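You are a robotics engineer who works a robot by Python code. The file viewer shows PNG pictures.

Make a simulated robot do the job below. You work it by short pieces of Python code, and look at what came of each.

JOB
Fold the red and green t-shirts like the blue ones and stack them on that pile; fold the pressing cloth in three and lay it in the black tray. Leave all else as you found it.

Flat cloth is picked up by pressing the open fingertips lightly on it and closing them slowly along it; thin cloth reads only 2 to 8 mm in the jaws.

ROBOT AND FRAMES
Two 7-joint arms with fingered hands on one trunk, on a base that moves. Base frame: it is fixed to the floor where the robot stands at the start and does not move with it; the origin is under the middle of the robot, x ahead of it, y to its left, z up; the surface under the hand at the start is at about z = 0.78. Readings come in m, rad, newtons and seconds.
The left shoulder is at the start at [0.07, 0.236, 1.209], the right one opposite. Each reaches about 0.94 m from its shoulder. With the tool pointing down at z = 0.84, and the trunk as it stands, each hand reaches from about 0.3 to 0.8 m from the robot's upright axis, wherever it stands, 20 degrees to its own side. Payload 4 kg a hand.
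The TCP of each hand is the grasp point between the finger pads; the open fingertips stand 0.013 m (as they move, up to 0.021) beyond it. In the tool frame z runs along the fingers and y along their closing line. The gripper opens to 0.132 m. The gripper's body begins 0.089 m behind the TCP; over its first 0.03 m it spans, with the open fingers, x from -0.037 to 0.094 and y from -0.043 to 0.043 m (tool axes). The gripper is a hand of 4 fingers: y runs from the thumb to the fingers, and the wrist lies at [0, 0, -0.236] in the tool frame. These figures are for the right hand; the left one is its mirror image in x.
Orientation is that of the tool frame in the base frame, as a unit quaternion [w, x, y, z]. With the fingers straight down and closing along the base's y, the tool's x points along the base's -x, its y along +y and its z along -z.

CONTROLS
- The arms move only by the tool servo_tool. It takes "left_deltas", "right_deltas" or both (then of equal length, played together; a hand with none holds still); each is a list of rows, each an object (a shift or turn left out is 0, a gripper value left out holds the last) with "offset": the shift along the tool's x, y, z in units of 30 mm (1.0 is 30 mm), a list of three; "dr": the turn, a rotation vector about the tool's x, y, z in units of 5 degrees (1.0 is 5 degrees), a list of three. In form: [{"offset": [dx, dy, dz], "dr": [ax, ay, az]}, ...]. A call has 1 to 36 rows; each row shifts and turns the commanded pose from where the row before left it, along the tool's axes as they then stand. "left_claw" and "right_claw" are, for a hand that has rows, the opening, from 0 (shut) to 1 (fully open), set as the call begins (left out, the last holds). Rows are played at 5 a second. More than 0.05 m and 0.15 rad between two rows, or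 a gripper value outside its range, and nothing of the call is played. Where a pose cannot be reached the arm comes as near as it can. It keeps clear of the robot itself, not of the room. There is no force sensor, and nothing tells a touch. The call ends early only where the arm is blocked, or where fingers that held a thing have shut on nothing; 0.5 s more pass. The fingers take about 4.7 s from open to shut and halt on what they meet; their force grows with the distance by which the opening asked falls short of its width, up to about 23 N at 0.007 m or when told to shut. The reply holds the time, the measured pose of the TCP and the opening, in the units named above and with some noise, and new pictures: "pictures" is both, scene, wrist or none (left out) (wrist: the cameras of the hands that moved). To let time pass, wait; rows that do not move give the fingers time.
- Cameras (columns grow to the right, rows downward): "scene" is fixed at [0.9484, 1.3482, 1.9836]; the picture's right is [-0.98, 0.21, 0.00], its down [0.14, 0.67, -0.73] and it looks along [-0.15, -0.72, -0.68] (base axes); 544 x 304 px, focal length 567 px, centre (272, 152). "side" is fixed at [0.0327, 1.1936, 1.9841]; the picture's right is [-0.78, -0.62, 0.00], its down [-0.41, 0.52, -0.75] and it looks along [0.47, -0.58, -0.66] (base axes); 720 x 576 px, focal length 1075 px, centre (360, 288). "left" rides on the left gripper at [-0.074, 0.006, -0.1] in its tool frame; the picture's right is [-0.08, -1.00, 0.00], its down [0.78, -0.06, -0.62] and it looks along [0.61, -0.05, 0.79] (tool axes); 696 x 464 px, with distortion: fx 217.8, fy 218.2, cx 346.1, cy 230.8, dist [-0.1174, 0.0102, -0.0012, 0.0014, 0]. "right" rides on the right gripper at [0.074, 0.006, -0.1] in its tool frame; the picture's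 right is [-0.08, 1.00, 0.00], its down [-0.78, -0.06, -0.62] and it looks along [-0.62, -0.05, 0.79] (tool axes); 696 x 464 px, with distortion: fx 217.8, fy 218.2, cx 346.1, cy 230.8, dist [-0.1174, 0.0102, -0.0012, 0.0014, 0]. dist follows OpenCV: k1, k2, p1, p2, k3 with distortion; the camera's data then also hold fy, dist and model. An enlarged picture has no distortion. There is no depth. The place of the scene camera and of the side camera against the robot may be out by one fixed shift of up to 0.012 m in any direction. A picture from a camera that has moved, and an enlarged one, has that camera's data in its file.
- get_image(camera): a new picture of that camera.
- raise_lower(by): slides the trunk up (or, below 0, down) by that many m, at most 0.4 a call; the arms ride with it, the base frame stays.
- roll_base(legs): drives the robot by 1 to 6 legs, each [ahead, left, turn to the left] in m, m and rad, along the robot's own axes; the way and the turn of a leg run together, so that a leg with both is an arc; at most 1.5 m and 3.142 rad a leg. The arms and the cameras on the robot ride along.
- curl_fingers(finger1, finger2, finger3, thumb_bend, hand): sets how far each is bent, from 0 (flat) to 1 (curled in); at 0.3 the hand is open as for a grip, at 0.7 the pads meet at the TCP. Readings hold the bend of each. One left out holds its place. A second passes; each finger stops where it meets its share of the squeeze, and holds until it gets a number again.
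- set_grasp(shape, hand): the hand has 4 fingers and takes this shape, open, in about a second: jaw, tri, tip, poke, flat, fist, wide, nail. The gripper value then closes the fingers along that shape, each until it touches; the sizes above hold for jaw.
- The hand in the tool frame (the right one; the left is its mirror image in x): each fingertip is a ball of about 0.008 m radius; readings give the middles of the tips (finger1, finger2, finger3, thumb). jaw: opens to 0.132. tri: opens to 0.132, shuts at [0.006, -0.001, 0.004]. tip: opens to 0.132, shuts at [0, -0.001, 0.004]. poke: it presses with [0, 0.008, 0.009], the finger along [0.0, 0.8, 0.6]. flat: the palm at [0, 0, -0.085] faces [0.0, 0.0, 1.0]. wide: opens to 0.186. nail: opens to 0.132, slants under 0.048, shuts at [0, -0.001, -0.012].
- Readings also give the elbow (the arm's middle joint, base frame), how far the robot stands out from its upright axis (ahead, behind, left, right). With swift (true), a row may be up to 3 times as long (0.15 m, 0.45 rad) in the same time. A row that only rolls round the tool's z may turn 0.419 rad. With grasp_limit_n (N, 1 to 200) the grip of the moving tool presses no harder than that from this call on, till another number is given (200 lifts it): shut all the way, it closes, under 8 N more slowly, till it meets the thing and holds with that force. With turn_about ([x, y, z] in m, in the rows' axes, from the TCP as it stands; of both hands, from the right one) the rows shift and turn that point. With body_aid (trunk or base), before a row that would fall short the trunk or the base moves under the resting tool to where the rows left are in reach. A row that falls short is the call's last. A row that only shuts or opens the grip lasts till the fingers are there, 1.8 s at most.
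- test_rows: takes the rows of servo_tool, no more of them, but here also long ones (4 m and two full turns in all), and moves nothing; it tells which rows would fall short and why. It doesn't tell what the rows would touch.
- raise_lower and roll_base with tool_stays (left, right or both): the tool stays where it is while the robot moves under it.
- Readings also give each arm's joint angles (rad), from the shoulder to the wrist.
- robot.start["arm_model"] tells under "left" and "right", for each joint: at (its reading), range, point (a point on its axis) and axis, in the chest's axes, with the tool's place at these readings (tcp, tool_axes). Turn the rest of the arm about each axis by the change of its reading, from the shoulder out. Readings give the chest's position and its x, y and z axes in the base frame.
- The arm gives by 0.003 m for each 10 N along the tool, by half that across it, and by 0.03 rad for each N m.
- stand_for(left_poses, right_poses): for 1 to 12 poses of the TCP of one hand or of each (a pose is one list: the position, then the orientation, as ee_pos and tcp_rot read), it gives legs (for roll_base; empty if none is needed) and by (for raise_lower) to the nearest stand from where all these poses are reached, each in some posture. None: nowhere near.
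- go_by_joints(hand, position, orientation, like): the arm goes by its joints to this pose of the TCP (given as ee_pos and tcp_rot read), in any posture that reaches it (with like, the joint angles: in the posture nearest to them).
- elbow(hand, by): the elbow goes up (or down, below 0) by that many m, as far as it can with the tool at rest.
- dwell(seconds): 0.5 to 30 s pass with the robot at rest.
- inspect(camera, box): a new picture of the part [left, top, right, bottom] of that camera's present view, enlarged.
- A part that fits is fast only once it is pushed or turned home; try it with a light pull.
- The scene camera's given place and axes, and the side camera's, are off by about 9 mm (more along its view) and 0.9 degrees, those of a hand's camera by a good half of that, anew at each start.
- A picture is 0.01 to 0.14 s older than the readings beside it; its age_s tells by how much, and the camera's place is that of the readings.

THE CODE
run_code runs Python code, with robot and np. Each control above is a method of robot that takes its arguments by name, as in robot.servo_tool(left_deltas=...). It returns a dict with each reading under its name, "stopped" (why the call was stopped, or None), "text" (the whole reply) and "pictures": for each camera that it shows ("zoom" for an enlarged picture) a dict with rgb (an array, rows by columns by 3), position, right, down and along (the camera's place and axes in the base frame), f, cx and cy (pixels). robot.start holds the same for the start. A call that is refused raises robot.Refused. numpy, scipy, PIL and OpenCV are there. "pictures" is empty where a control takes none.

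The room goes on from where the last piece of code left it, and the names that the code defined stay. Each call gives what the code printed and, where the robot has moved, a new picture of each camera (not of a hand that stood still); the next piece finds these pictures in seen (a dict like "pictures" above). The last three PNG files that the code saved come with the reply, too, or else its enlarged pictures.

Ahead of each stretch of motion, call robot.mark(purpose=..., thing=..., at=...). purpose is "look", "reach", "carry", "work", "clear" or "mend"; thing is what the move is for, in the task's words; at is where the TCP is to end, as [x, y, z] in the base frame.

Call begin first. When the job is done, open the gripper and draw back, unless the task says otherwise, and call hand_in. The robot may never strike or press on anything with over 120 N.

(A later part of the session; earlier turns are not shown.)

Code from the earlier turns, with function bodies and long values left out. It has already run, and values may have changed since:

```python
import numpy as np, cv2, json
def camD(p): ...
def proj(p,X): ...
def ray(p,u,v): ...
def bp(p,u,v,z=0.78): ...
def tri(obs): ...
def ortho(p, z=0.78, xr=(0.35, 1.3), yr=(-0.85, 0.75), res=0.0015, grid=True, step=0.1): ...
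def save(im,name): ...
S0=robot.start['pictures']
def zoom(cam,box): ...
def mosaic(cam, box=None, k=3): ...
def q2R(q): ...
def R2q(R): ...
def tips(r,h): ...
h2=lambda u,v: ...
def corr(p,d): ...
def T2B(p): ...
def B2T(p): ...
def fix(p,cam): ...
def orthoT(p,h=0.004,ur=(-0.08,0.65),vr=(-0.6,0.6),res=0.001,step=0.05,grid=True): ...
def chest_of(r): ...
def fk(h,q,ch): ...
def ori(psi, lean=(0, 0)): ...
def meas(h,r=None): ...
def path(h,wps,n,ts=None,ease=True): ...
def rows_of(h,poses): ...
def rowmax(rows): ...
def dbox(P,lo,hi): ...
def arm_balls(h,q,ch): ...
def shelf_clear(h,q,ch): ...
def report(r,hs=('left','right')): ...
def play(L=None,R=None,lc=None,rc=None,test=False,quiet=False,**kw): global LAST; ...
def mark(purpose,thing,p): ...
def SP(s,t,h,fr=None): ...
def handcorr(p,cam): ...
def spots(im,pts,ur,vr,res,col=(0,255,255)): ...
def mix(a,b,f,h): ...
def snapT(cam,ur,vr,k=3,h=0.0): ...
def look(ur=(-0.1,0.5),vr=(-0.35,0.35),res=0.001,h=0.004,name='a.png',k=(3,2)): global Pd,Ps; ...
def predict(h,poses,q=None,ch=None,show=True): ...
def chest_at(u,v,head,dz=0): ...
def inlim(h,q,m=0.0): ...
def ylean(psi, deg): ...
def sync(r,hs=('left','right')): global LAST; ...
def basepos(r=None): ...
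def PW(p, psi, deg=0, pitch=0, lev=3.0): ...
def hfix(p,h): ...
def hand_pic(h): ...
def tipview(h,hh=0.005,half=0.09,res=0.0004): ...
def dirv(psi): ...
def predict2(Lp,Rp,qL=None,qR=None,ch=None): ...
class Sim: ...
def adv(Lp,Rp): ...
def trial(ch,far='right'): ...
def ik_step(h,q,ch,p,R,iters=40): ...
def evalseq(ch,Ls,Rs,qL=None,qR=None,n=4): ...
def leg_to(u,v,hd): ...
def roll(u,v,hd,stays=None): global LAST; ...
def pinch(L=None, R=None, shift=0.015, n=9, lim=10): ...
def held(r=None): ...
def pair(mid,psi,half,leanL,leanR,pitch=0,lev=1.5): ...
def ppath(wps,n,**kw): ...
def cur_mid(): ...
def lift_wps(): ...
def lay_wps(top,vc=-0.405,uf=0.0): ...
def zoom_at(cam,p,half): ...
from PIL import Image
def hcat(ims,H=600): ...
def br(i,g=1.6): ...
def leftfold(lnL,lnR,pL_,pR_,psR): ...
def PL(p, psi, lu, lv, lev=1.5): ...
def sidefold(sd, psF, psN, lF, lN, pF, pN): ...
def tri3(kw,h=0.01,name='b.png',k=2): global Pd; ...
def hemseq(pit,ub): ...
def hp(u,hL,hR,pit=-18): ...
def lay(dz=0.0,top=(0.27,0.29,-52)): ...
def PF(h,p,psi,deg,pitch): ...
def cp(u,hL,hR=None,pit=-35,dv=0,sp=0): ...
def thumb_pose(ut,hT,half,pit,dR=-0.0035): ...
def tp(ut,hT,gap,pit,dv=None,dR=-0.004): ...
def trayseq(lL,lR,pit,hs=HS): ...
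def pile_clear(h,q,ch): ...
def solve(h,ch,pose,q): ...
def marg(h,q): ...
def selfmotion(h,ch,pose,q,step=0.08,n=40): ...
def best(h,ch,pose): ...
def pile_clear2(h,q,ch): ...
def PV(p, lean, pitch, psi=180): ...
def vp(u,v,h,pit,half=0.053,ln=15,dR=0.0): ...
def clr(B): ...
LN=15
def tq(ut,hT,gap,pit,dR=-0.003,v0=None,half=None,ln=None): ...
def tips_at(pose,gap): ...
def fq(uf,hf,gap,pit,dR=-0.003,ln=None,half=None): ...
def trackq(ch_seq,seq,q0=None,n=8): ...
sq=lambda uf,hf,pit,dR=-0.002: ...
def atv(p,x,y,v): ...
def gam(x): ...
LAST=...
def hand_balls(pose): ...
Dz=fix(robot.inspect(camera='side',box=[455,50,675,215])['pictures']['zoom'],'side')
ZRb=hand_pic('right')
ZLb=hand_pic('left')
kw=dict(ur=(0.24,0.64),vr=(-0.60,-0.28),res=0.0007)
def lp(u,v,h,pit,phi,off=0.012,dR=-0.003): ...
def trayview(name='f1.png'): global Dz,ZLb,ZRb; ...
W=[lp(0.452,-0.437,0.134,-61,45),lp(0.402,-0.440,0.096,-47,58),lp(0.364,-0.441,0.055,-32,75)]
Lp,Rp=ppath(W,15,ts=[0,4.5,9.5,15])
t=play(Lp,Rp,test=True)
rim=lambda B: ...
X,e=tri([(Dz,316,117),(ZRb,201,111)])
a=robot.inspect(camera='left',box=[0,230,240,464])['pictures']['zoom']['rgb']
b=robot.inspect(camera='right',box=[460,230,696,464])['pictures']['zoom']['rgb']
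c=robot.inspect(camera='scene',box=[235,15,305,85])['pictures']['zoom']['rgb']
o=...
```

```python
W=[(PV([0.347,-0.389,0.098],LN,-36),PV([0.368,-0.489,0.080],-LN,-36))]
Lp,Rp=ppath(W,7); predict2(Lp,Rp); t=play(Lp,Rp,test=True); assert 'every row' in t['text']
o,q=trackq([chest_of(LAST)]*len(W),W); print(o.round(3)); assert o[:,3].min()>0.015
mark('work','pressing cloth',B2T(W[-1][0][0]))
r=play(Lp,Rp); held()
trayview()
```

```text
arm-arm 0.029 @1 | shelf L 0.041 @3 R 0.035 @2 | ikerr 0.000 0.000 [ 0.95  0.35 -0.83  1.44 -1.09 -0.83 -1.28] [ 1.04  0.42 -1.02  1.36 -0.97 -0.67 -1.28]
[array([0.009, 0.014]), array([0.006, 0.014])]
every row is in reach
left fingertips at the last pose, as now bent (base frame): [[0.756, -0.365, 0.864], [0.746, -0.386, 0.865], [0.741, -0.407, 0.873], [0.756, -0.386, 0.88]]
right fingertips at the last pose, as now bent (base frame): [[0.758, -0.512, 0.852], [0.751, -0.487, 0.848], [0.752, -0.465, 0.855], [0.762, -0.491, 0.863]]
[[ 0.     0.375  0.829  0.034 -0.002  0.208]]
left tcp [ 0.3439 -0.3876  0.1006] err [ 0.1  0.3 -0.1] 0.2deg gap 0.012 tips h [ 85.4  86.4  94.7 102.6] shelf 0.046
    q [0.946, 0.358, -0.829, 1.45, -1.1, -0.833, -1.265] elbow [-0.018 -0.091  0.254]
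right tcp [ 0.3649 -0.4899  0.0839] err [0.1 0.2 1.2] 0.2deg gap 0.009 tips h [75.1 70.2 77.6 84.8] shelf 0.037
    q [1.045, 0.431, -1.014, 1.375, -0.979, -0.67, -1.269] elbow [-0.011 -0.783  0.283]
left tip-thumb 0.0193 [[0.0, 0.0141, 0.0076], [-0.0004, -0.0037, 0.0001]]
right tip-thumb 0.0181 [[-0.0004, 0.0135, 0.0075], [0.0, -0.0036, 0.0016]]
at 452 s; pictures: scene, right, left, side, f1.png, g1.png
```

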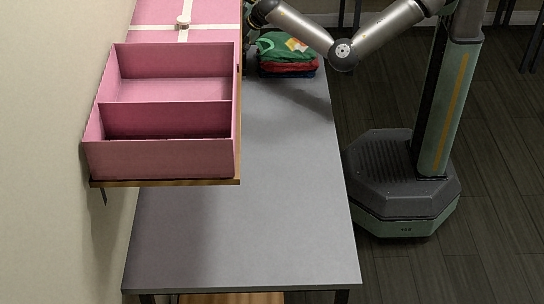

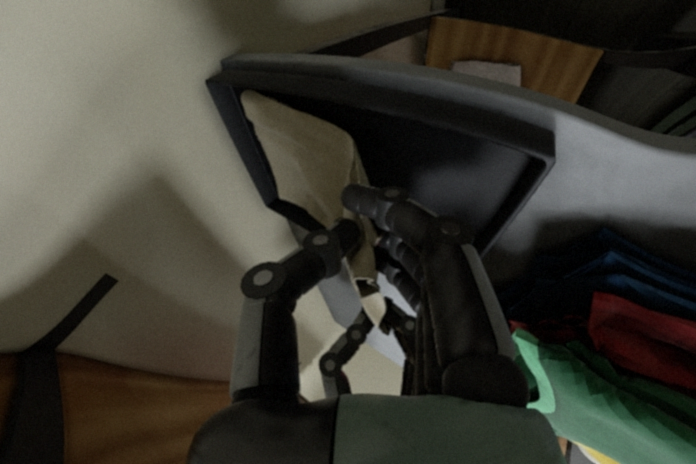

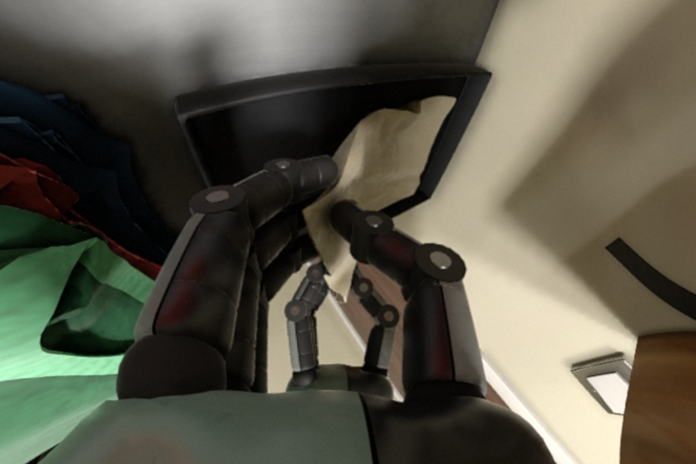

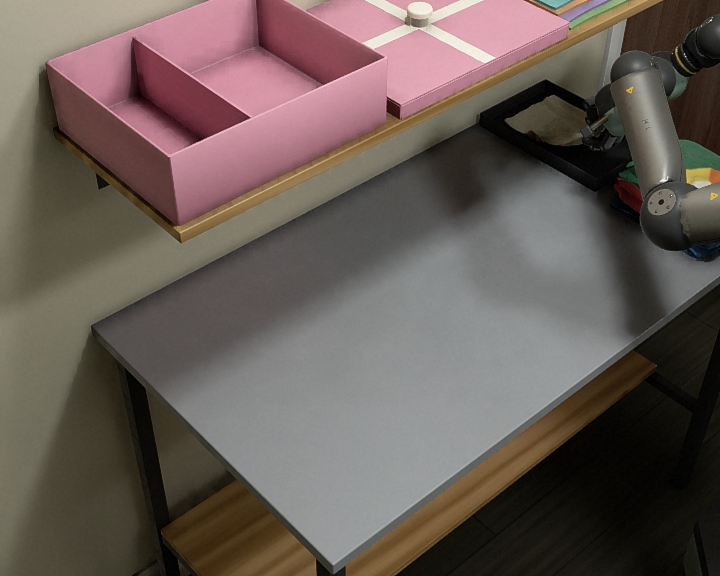

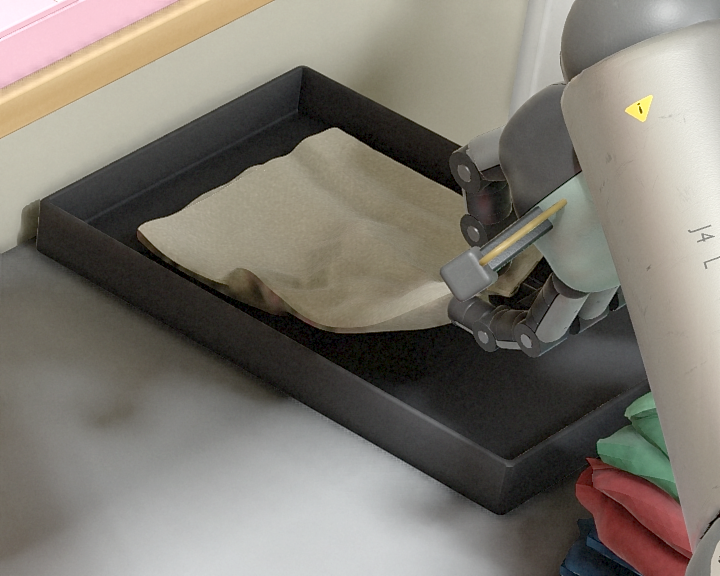

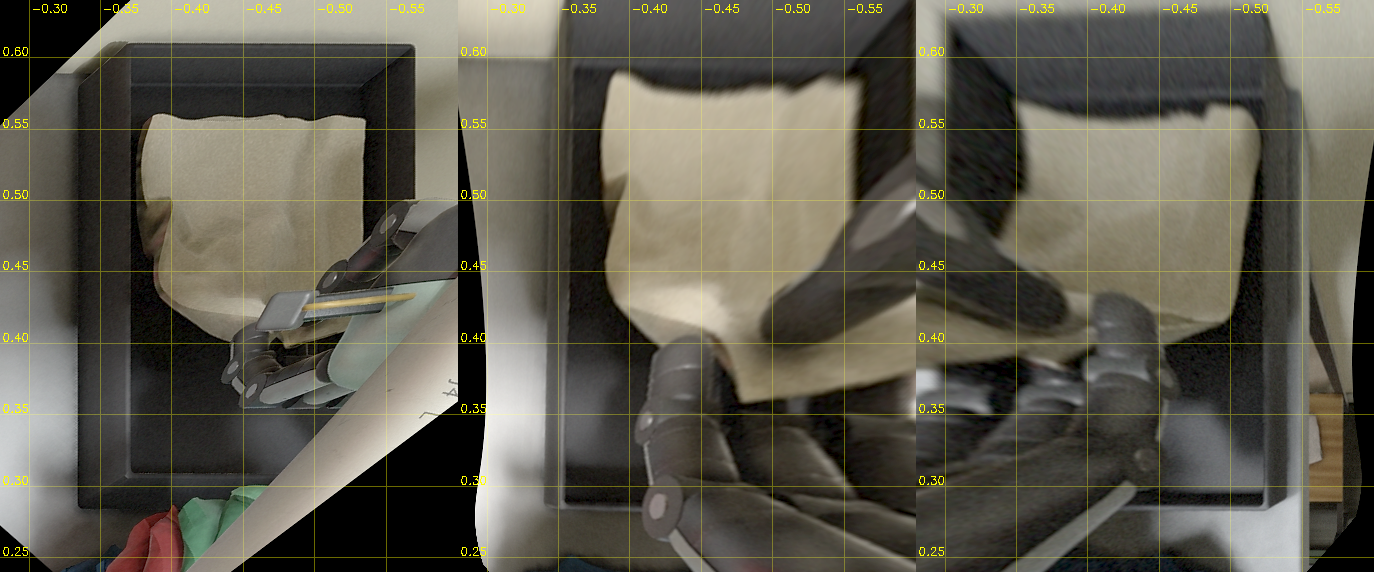

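```python
W=[(PV([0.358,-0.389,0.054],LN,-33),PV([0.366,-0.489,0.051],-LN,-33))]
print([round(rim(hand_balls(x)),3) for x in W[0]])
Lp,Rp=ppath(W,6); t=play(Lp,Rp,test=True); assert 'every row' in t['text']
mark('carry','pressing cloth',B2T(W[-1][0][0]))
r=play(Lp,Rp,quiet=True)
W=[(PV([0.357,-0.389,0.057],LN,-33),PV([0.365,-0.489,0.054],-LN,-33)),(PV([0.354,-0.389,0.063],LN,-33),PV([0.361,-0.489,0.060],-LN,-33)),
   (PV([0.341,-0.388,0.092],LN,-33),PV([0.345,-0.490,0.090],-LN,-33)),(PV([0.332,-0.386,0.132],LN,-42),PV([0.332,-0.492,0.132],-LN,-42))]
o,q=trackq([chest_of(LAST)]*len(W),W); print(o.round(3)); assert o[:,3].min()>0.012
Lp,Rp=ppath(W,14,ts=[0,3,5,9.5,14],ease=False); t=play(Lp,Rp,test=True); assert 'every row' in t['text']
mark('clear','pressing cloth',B2T(W[-1][0][0]))
r=play(Lp,Rp,lc=0.028,rc=0.028); held()
trayview()
```

```text
[0.014, 0.012]
[array([0.012, 0.013]), array([0.007, 0.013])]
every row is in reach
left fingertips at the last pose, as now bent (base frame): [[0.766, -0.366, 0.82], [0.757, -0.388, 0.821], [0.751, -0.409, 0.828], [0.768, -0.388, 0.836]]
right fingertips at the last pose, as now bent (base frame): [[0.755, -0.512, 0.823], [0.749, -0.487, 0.819], [0.75, -0.465, 0.827], [0.76, -0.49, 0.834]]
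[[ 0.     0.459  0.786  0.04   0.005  0.211]
 [ 0.     0.433  0.788  0.039  0.005  0.211]
 [ 0.     0.304  0.822  0.035 -0.008  0.217]
 [ 0.     0.312  0.903  0.041 -0.006  0.234]]
[array([0.01 , 0.035]), array([0.011, 0.035])]
every row is in reach
left fingertips at the last pose, as now bent (base frame): [[0.743, -0.359, 0.897], [0.733, -0.381, 0.897], [0.727, -0.402, 0.904], [0.742, -0.38, 0.914]]
right fingertips at the last pose, as now bent (base frame): [[0.722, -0.509, 0.904], [0.717, -0.485, 0.899], [0.716, -0.463, 0.906], [0.726, -0.488, 0.915]]
left tcp [ 0.3282 -0.3838  0.1343] err [-0.4  1.1 -0. ] 0.3deg gap 0.0284 tips h [112.2 116.1 119.3 148.5] shelf 0.075
    q [0.915, 0.41, -0.812, 1.63, -1.1, -0.911, -1.223] elbow [-0.028 -0.073  0.249]
right tcp [ 0.3286 -0.493   0.1357] err [0.  0.1 1.4] 0.1deg gap 0.0276 tips h [112.9 117.9 121.8 148.9] shelf 0.074
    q [1.014, 0.527, -0.963, 1.663, -1.045, -0.787, -1.14] elbow [-0.027 -0.814  0.282]
left tip-thumb 0.0464 [[0.0007, 0.0223, 0.0048], [0.0004, -0.0241, 0.0027]]
right tip-thumb 0.0452 [[-0.0006, 0.0218, 0.0046], [-0.0004, -0.0234, 0.0035]]
at 458 s; pictures: scene, right, left, side, f1.png, g1.png
```

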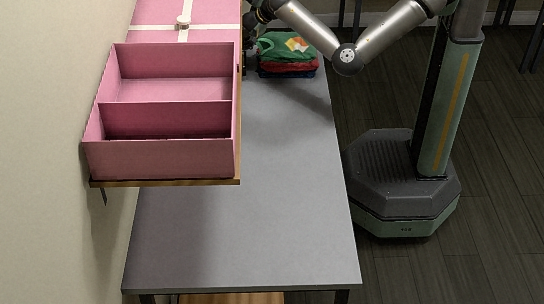

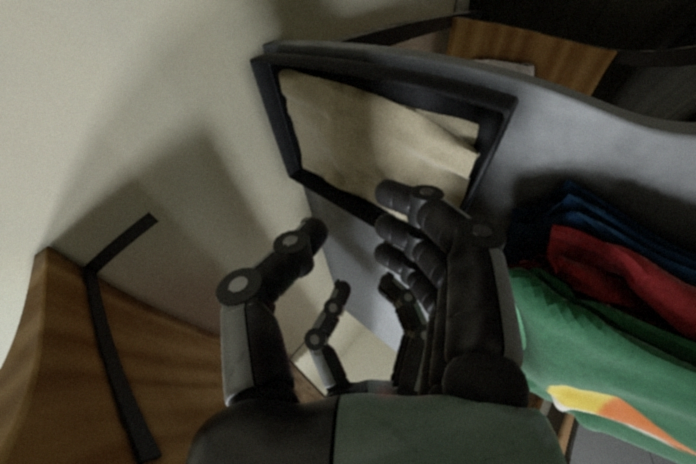

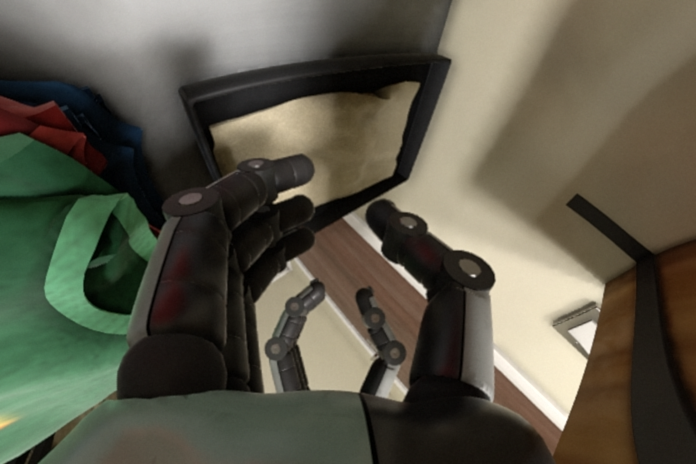

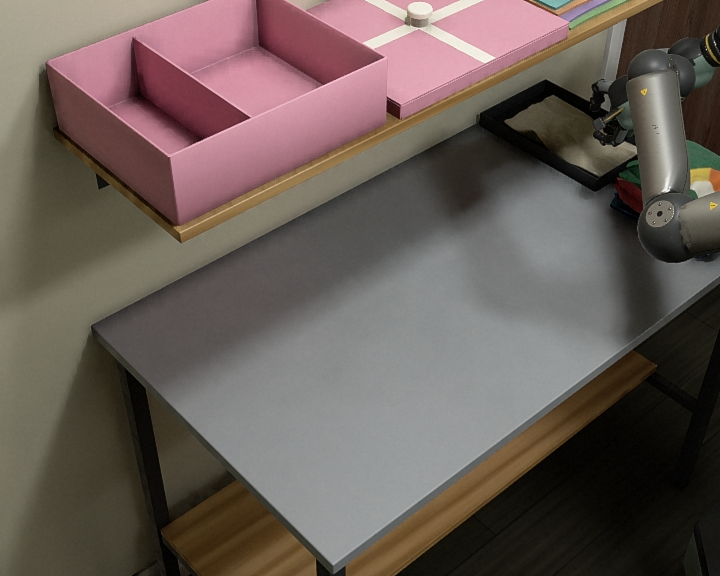

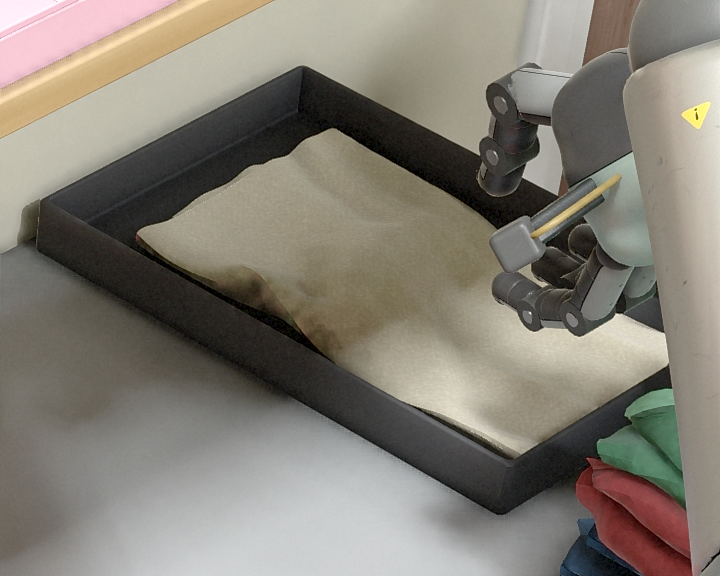

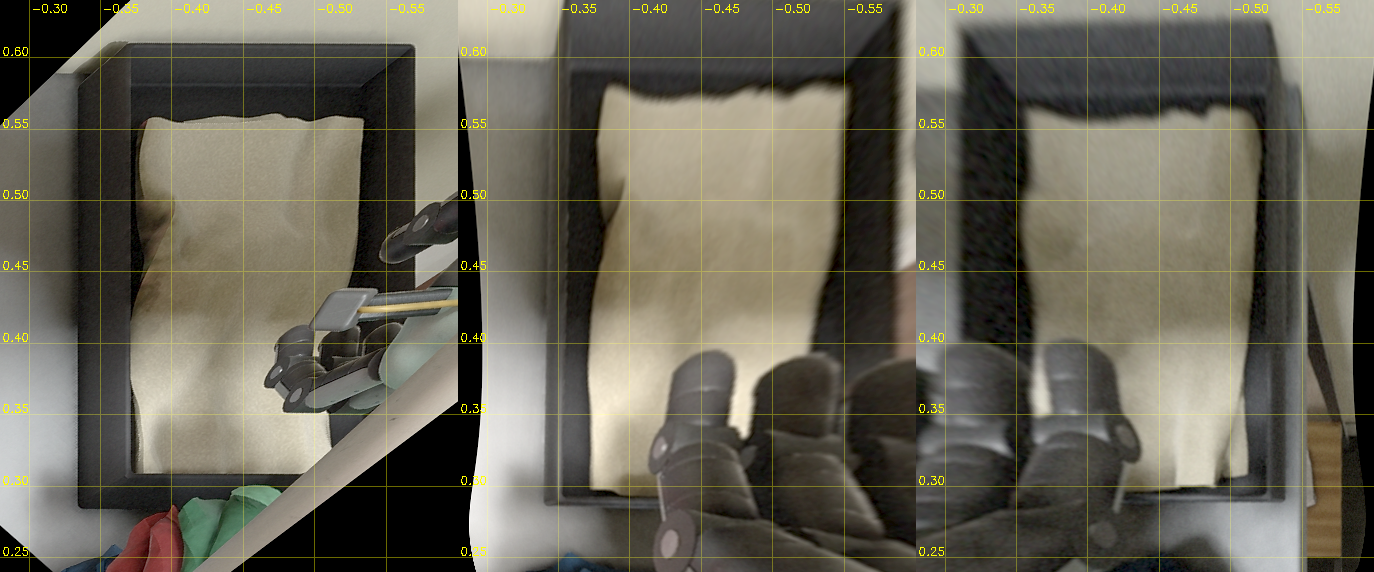

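```python
a=robot.inspect(camera='left',box=[165,60,305,190])['pictures']['zoom']; b=robot.inspect(camera='right',box=[400,80,540,215])['pictures']['zoom']
Image.fromarray(hcat([gam(a['rgb']),gam(b['rgb'])],600)).save('k1.png')
X,e=tri([(Dz,513,455),(ZLb,210,125)]); print('near-left',B2T(X).round(3),np.round(e,3))
X,e=tri([(Dz,333,128),(ZRb,280,70)]); print('far-right',B2T(X).round(3),np.round(e,3))
X,e=tri([(Dz,138,232),(ZLb,419,83)]); print('far-left',B2T(X).round(3),np.round(e,3))
X,e=tri([(Dz,245,267),(ZLb,388,98)]); print('dimple top',B2T(X).round(3),np.round(e,3))
```

```text
near-left [ 0.3   -0.365  0.02 ] [0.003 0.003]
far-right [ 0.546 -0.521  0.015] [0.002 0.002]
far-left [ 0.549 -0.375  0.02 ] [0.004 0.004]
dimple top [ 0.488 -0.384  0.024] [0.002 0.002]
at 458 s; pictures: k1.png
```

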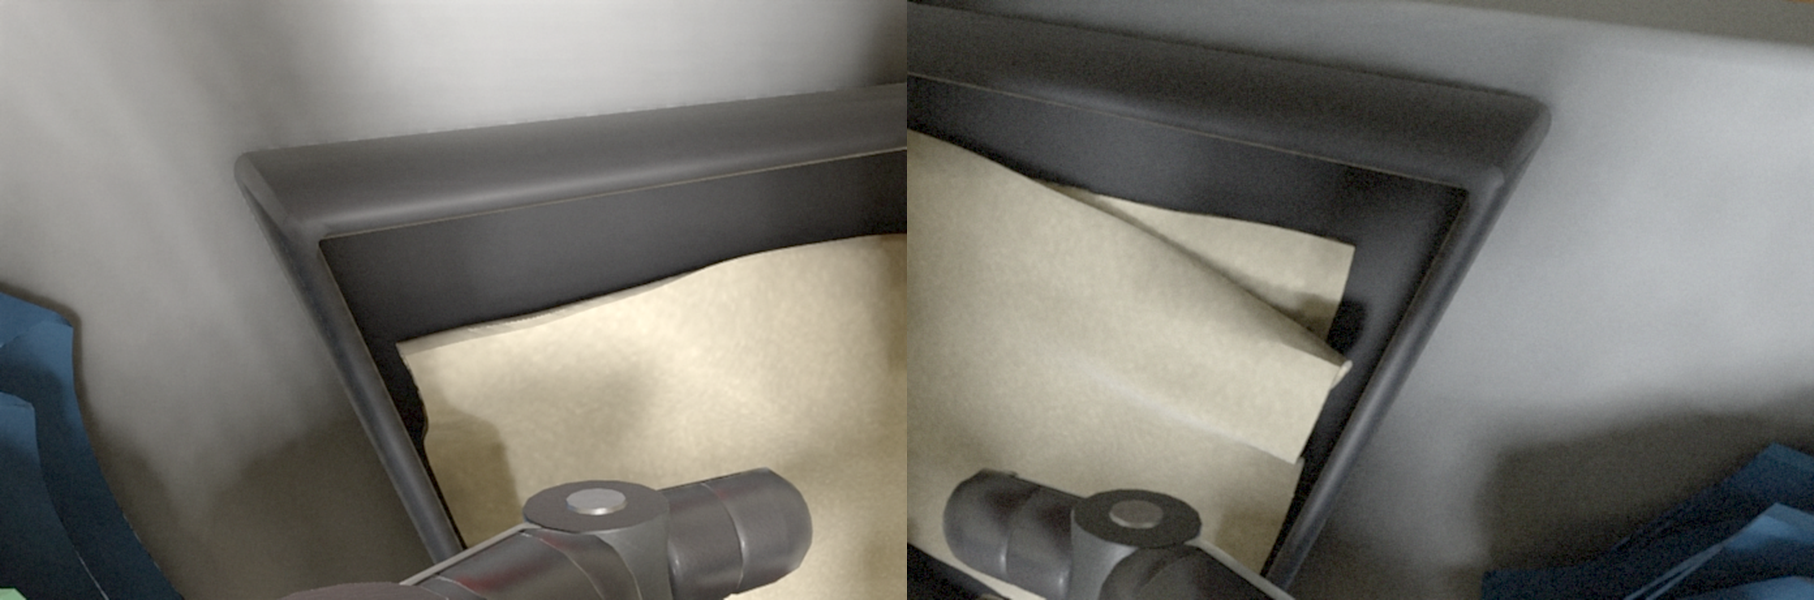

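View /workdir/runs/start0/k1.png

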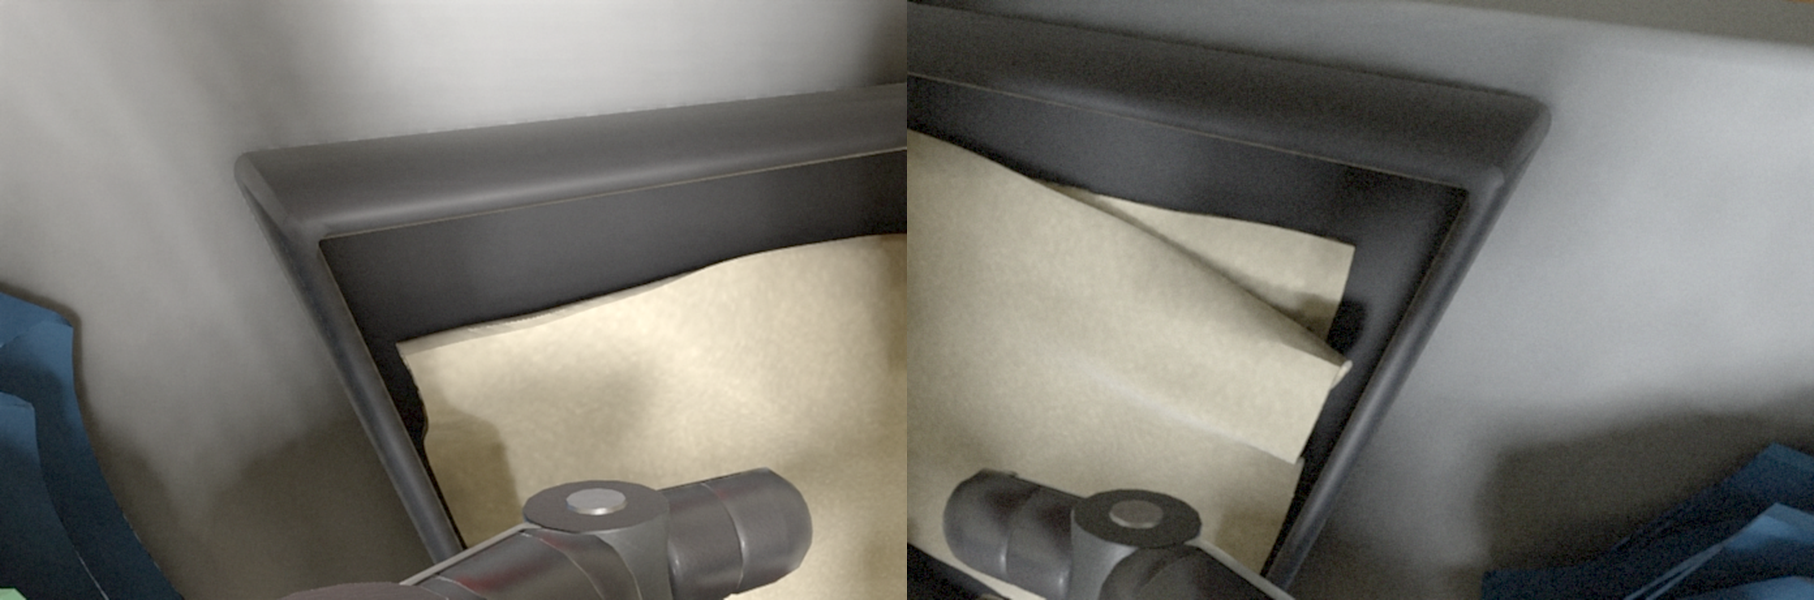

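```python
def sp(u,h,pit,vl,vr,ln): return PV([u,vl,h],ln,pit),PV([u,vr,h],-ln,pit)
W=[sp(0.300,0.185,-53,-0.378,-0.498,15),sp(0.205,0.250,-66,-0.335,-0.530,12),sp(0.085,0.290,-72,-0.26,-0.59,6)]
o,q=trackq([chest_of(LAST)]*len(W),W); print(o.round(3),q)
Lp,Rp=ppath(W,19,ts=[0,5.5,12,19]); predict2(Lp,Rp); t=play(Lp,Rp,test=True); assert 'every row' in t['text']
assert o[:,3].min()>0.025 and o[1:,4].min()>0.03
mark('clear','pressing cloth',B2T(W[-1][0][0]))
r=play(Lp,Rp,lc=0.132,rc=0.132); held()
Dz=fix(robot.inspect(camera='side',box=[470,60,720,275])['pictures']['zoom'],'side'); save(gam(Dz['rgb']),'m1.png')
Sz=fix(robot.inspect(camera='scene',box=[240,18,340,90])['pictures']['zoom'],'scene'); save(gam(Sz['rgb']),'m2.png')
kw=dict(ur=(-0.04,0.62),vr=(-0.60,-0.24),res=0.001)
save(np.hstack([gam(orthoT(hand_pic('left'),0.085,**kw)),gam(orthoT(hand_pic('right'),0.085,**kw)),gam(orthoT(Dz,0.01,**kw))]),'m3.png')
```

```text
[[ 0.     0.377  1.016  0.077  0.016  0.261]
 [ 0.     0.13   1.26   0.081  0.051  0.303]
 [ 0.314  0.02   1.382  0.104 -0.008  0.4  ]] {'left': array([-0.1383, -0.2334,  0.2679,  2.4933, -1.4461, -1.279 , -1.8936]), 'right': array([ 2.4992, -0.3814, -2.5456,  2.4933, -1.4461, -1.0649,  2.411 ])}
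arm-arm 0.035 @1 | shelf L 0.076 @1 R 0.076 @1 | ikerr 0.218 0.316 [-0.14 -0.22  0.26  2.49 -1.45 -1.28 -1.86] [ 2.5  -0.38 -2.55  2.49 -1.45 -1.07  2.41]
[array([0.025, 0.04 ]), array([0.023, 0.04 ])]
left hand would fall short: row 14, 15, 16, 17, 18, 19 (row 14: joint 4, 5 at its end (1 is at the shoulder); short by 0.009 m and 0.017 rad; the last pose is in reach with the trunk moved by 0.2 m; with body_aid the robot looks for a place from which the rows are in reach)
right hand would fall short: row 14, 15, 16, 17, 18, 19 (row 14: joint 4, 5 at its end (1 is at the shoulder); short by 0.01 m and 0.017 rad; the last pose is in reach with the trunk moved by 0.2 m; with body_aid the robot looks for a place from which the rows are in reach)
left fingertips at the last pose, as now bent (base frame): [[0.518, -0.194, 1.045], [0.512, -0.217, 1.045], [0.507, -0.239, 1.046], [0.525, -0.218, 1.09]]
right fingertips at the last pose, as now bent (base frame): [[0.458, -0.566, 1.046], [0.46, -0.543, 1.046], [0.461, -0.52, 1.047], [0.473, -0.545, 1.09]]
Traceback (most recent call last):
  File "code184", line 4, in <module>
    Lp,Rp=ppath(W,19,ts=[0,5.5,12,19]); predict2(Lp,Rp); t=play(Lp,Rp,test=True); assert 'every row' in t['text']
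                                                                                         ^^^^^^^^^^^^^^^^^^^^^^^^
AssertionError
at 458 s; pictures: scene, side
```

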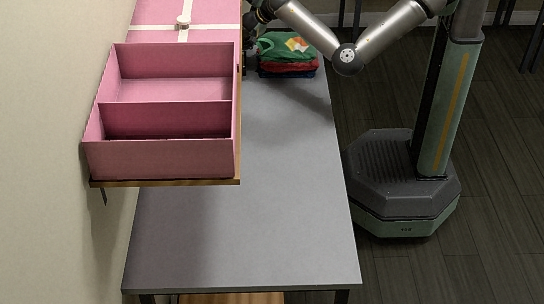

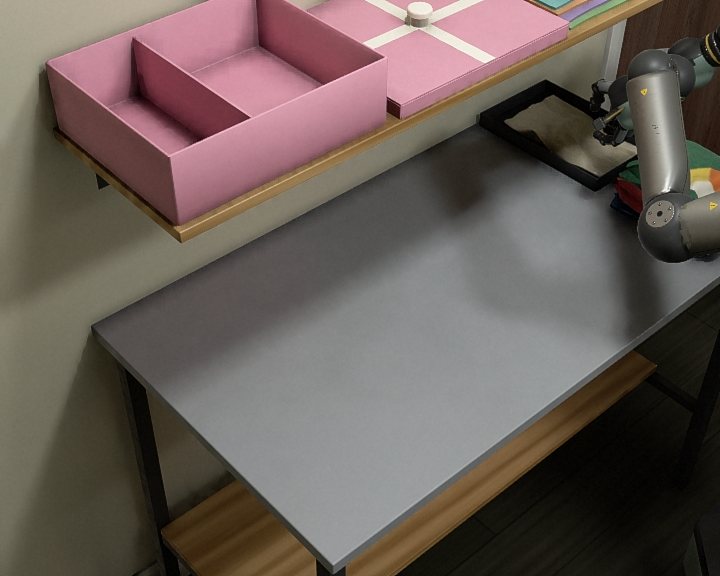

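```python
Sf=fix(robot.get_image(camera='scene')['pictures']['scene'],'scene')
for px in ((521,73),(540,75),(497,30),(360,74)):
    o,d=ray(Sf,*px); print(px,B2T(o+d*(0-o[2])/d[2]).round(2))
W=[sp(0.302,0.185,-53,-0.376,-0.500,15),sp(0.250,0.235,-62,-0.345,-0.525,13),sp(0.215,0.255,-66,-0.31,-0.55,12)]
o,q=trackq([chest_of(LAST)]*len(W),W); print(o.round(3))
Lp,Rp=ppath(W,17,ts=[0,5.5,11.5,17]); predict2(Lp,Rp); t=play(Lp,Rp,test=True); assert 'every row' in t['text']
assert o[:,3].min()>0.025 and o[1:,4].min()>0.03
mark('clear','pressing cloth',B2T(W[-1][0][0]))
r=play(Lp,Rp,lc=0.132,rc=0.132); held(); print(r['stands out'])
```

```text
(521, 73) [-1.35 -1.43 -0.78]
(540, 75) [-1.46 -1.4  -0.78]
(497, 30) [-1.36 -1.92 -0.78]
(360, 74) [-0.37 -1.44 -0.78]
[[0.    0.378 1.009 0.077 0.016 0.261]
 [0.    0.298 1.146 0.072 0.05  0.295]
 [0.    0.137 1.168 0.076 0.092 0.345]]
arm-arm 0.036 @1 | shelf L 0.076 @1 R 0.076 @1 | ikerr 0.000 0.000 [ 0.75  0.8  -0.74  2.37 -0.98 -1.17 -1.14] [ 0.9   0.88 -0.92  2.38 -0.91 -1.13 -1.06]
[array([0.016, 0.04 ]), array([0.016, 0.04 ])]
every row is in reach
left fingertips at the last pose, as now bent (base frame): [[0.638, -0.265, 1.009], [0.631, -0.287, 1.011], [0.624, -0.308, 1.013], [0.647, -0.289, 1.054]]
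right fingertips at the last pose, as now bent (base frame): [[0.593, -0.547, 1.01], [0.592, -0.524, 1.012], [0.592, -0.501, 1.014], [0.61, -0.527, 1.055]]
left tcp [ 0.2104 -0.3087  0.2556] err [-0.4  0.5 -0.2] 0.3deg gap 0.1316 tips h [183.7 186.9 187.9 323.9] shelf 0.146
    q [0.738, 0.789, -0.719, 2.381, -0.991, -1.171, -1.136] elbow [-0.108  0.041  0.255]
right tcp [ 0.2103 -0.5515  0.2567] err [-0.5 -0.6  0.9] 0.3deg gap 0.132 tips h [185.5 187.7 189.3 324.1] shelf 0.146
    q [0.897, 0.894, -0.908, 2.388, -0.908, -1.127, -1.061] elbow [-0.104 -0.917  0.299]
left tip-thumb 0.1493 [[0.0005, 0.0732, 0.0046], [-0.0004, -0.0761, 0.0032]]
right tip-thumb 0.1488 [[-0.0003, 0.0735, 0.0046], [0.0003, -0.0753, 0.0035]]
[0.63, 0.29, 0.55, 0.57]
at 462 s; pictures: scene, right, left, side
```

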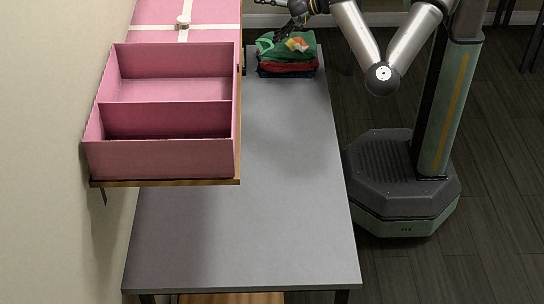

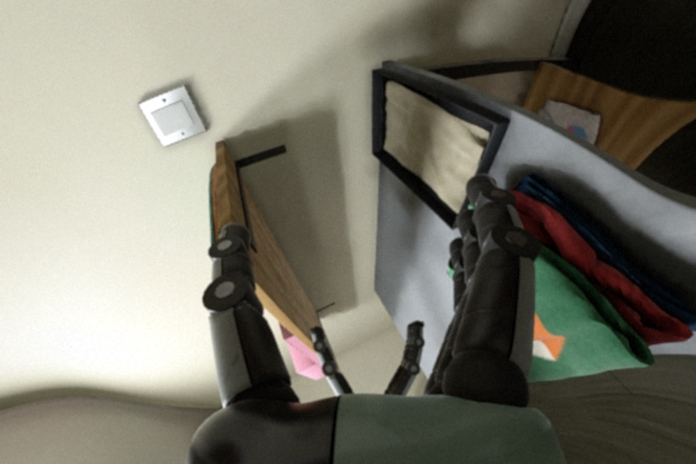

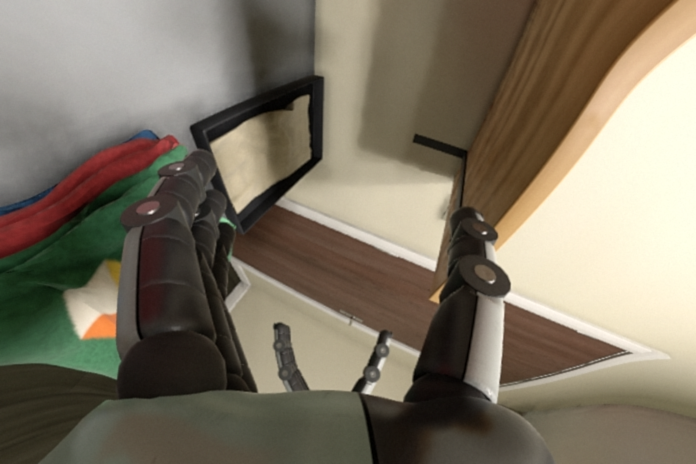

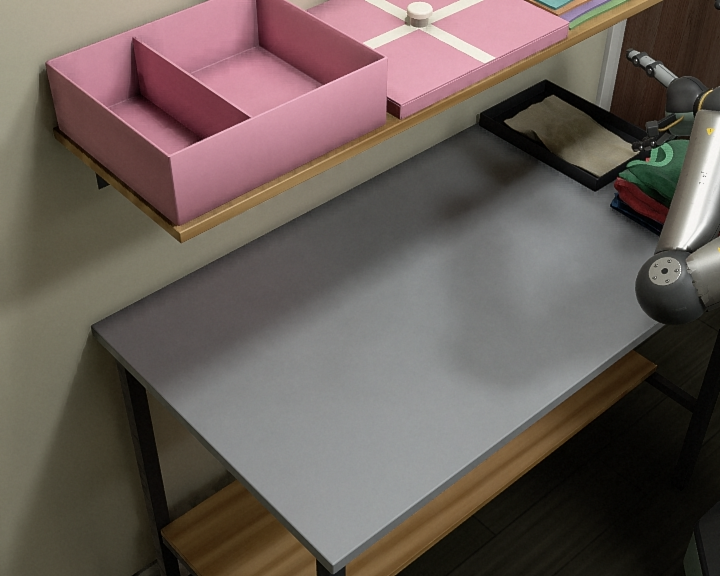

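```python
mark('clear','pressing cloth',[-0.04,-0.43,0.256])
r=roll(-0.62,-0.423,0); print(r['stopped'])
Dz=fix(robot.inspect(camera='side',box=[470,60,720,275])['pictures']['zoom'],'side'); save(gam(Dz['rgb']),'m1.png')
Sz=fix(robot.inspect(camera='scene',box=[240,18,340,90])['pictures']['zoom'],'scene')
a=robot.inspect(camera='left',box=[150,40,400,330])['pictures']['zoom']['rgb']; b=robot.inspect(camera='right',box=[300,30,560,330])['pictures']['zoom']['rgb']
save(hcat([gam(Sz['rgb']),gam(a),gam(b)],420),'m2.png')
now={c:robot.get_image(camera=c)['pictures'][c]['rgb'] for c in ('side','scene')}
save(np.vstack([hcat([S0['side']['rgb'],now['side']],480),cv2.resize(hcat([S0['scene']['rgb'],now['scene']],336),(1200,336))]),'m3.png')
```

```text
base [-0.6155 -0.4276  0.0627]
left tcp [-0.032  -0.3077  0.2551] err [0. 0. 0.] 0.0deg gap 0.1316 tips h [183.1 186.4 187.5 323.3] shelf 0.384
    q [0.738, 0.789, -0.721, 2.379, -0.991, -1.171, -1.138] elbow [-0.352  0.041  0.255]
right tcp [-0.0312 -0.55    0.2568] err [0. 0. 0.] 0.0deg gap 0.132 tips h [185.7 187.8 189.4 324.2] shelf 0.383
    q [0.897, 0.894, -0.908, 2.386, -0.906, -1.127, -1.063] elbow [-0.346 -0.916  0.299]
None
at 464 s; pictures: scene, right, left, side, m1.png, m3.png
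```

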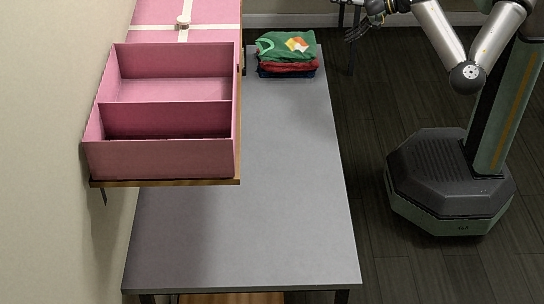

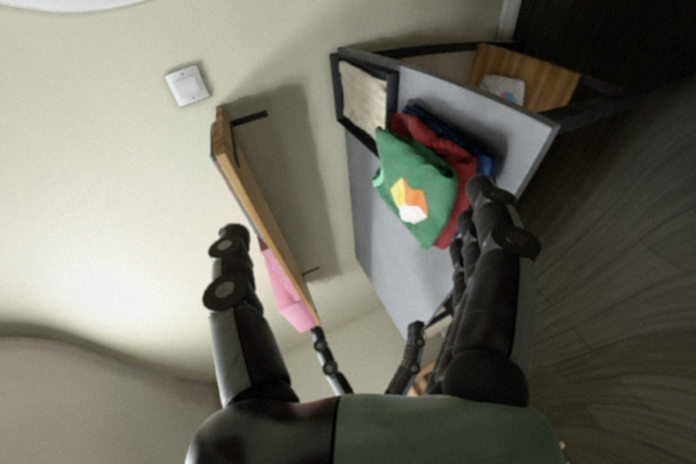

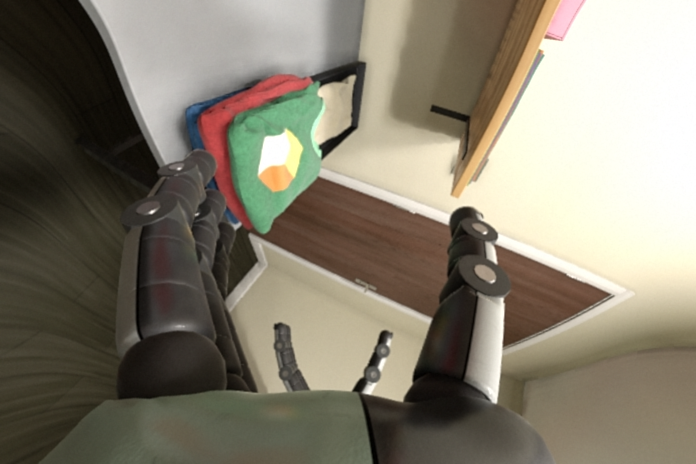

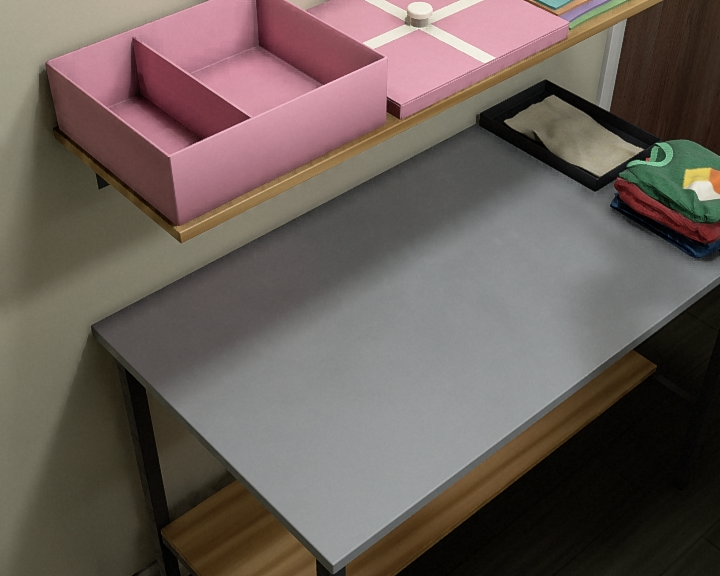

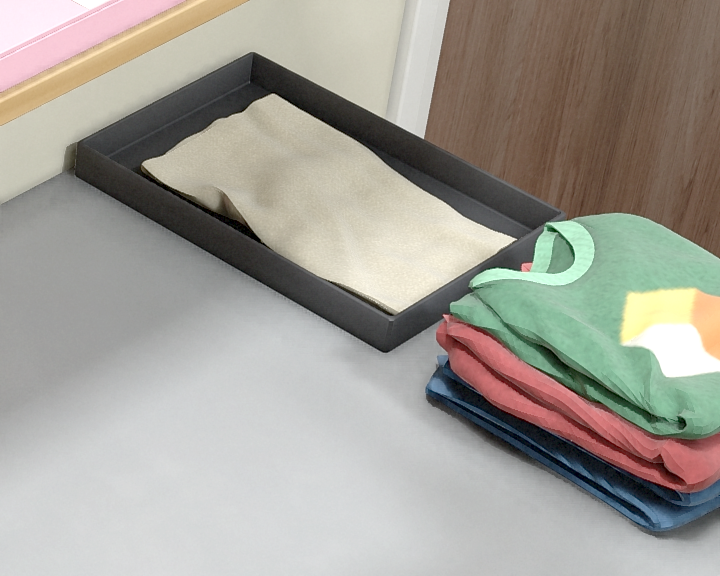

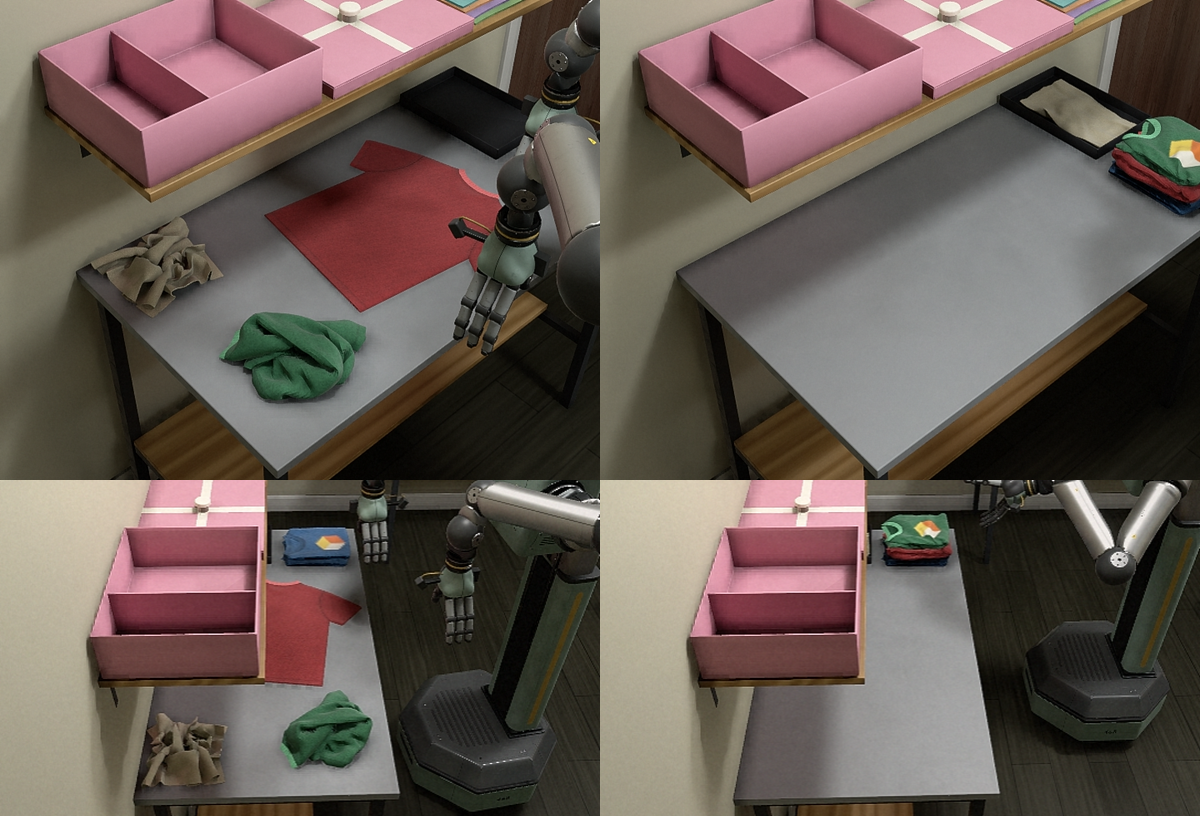

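Request:
hand_in()

```text
Handed in.
```

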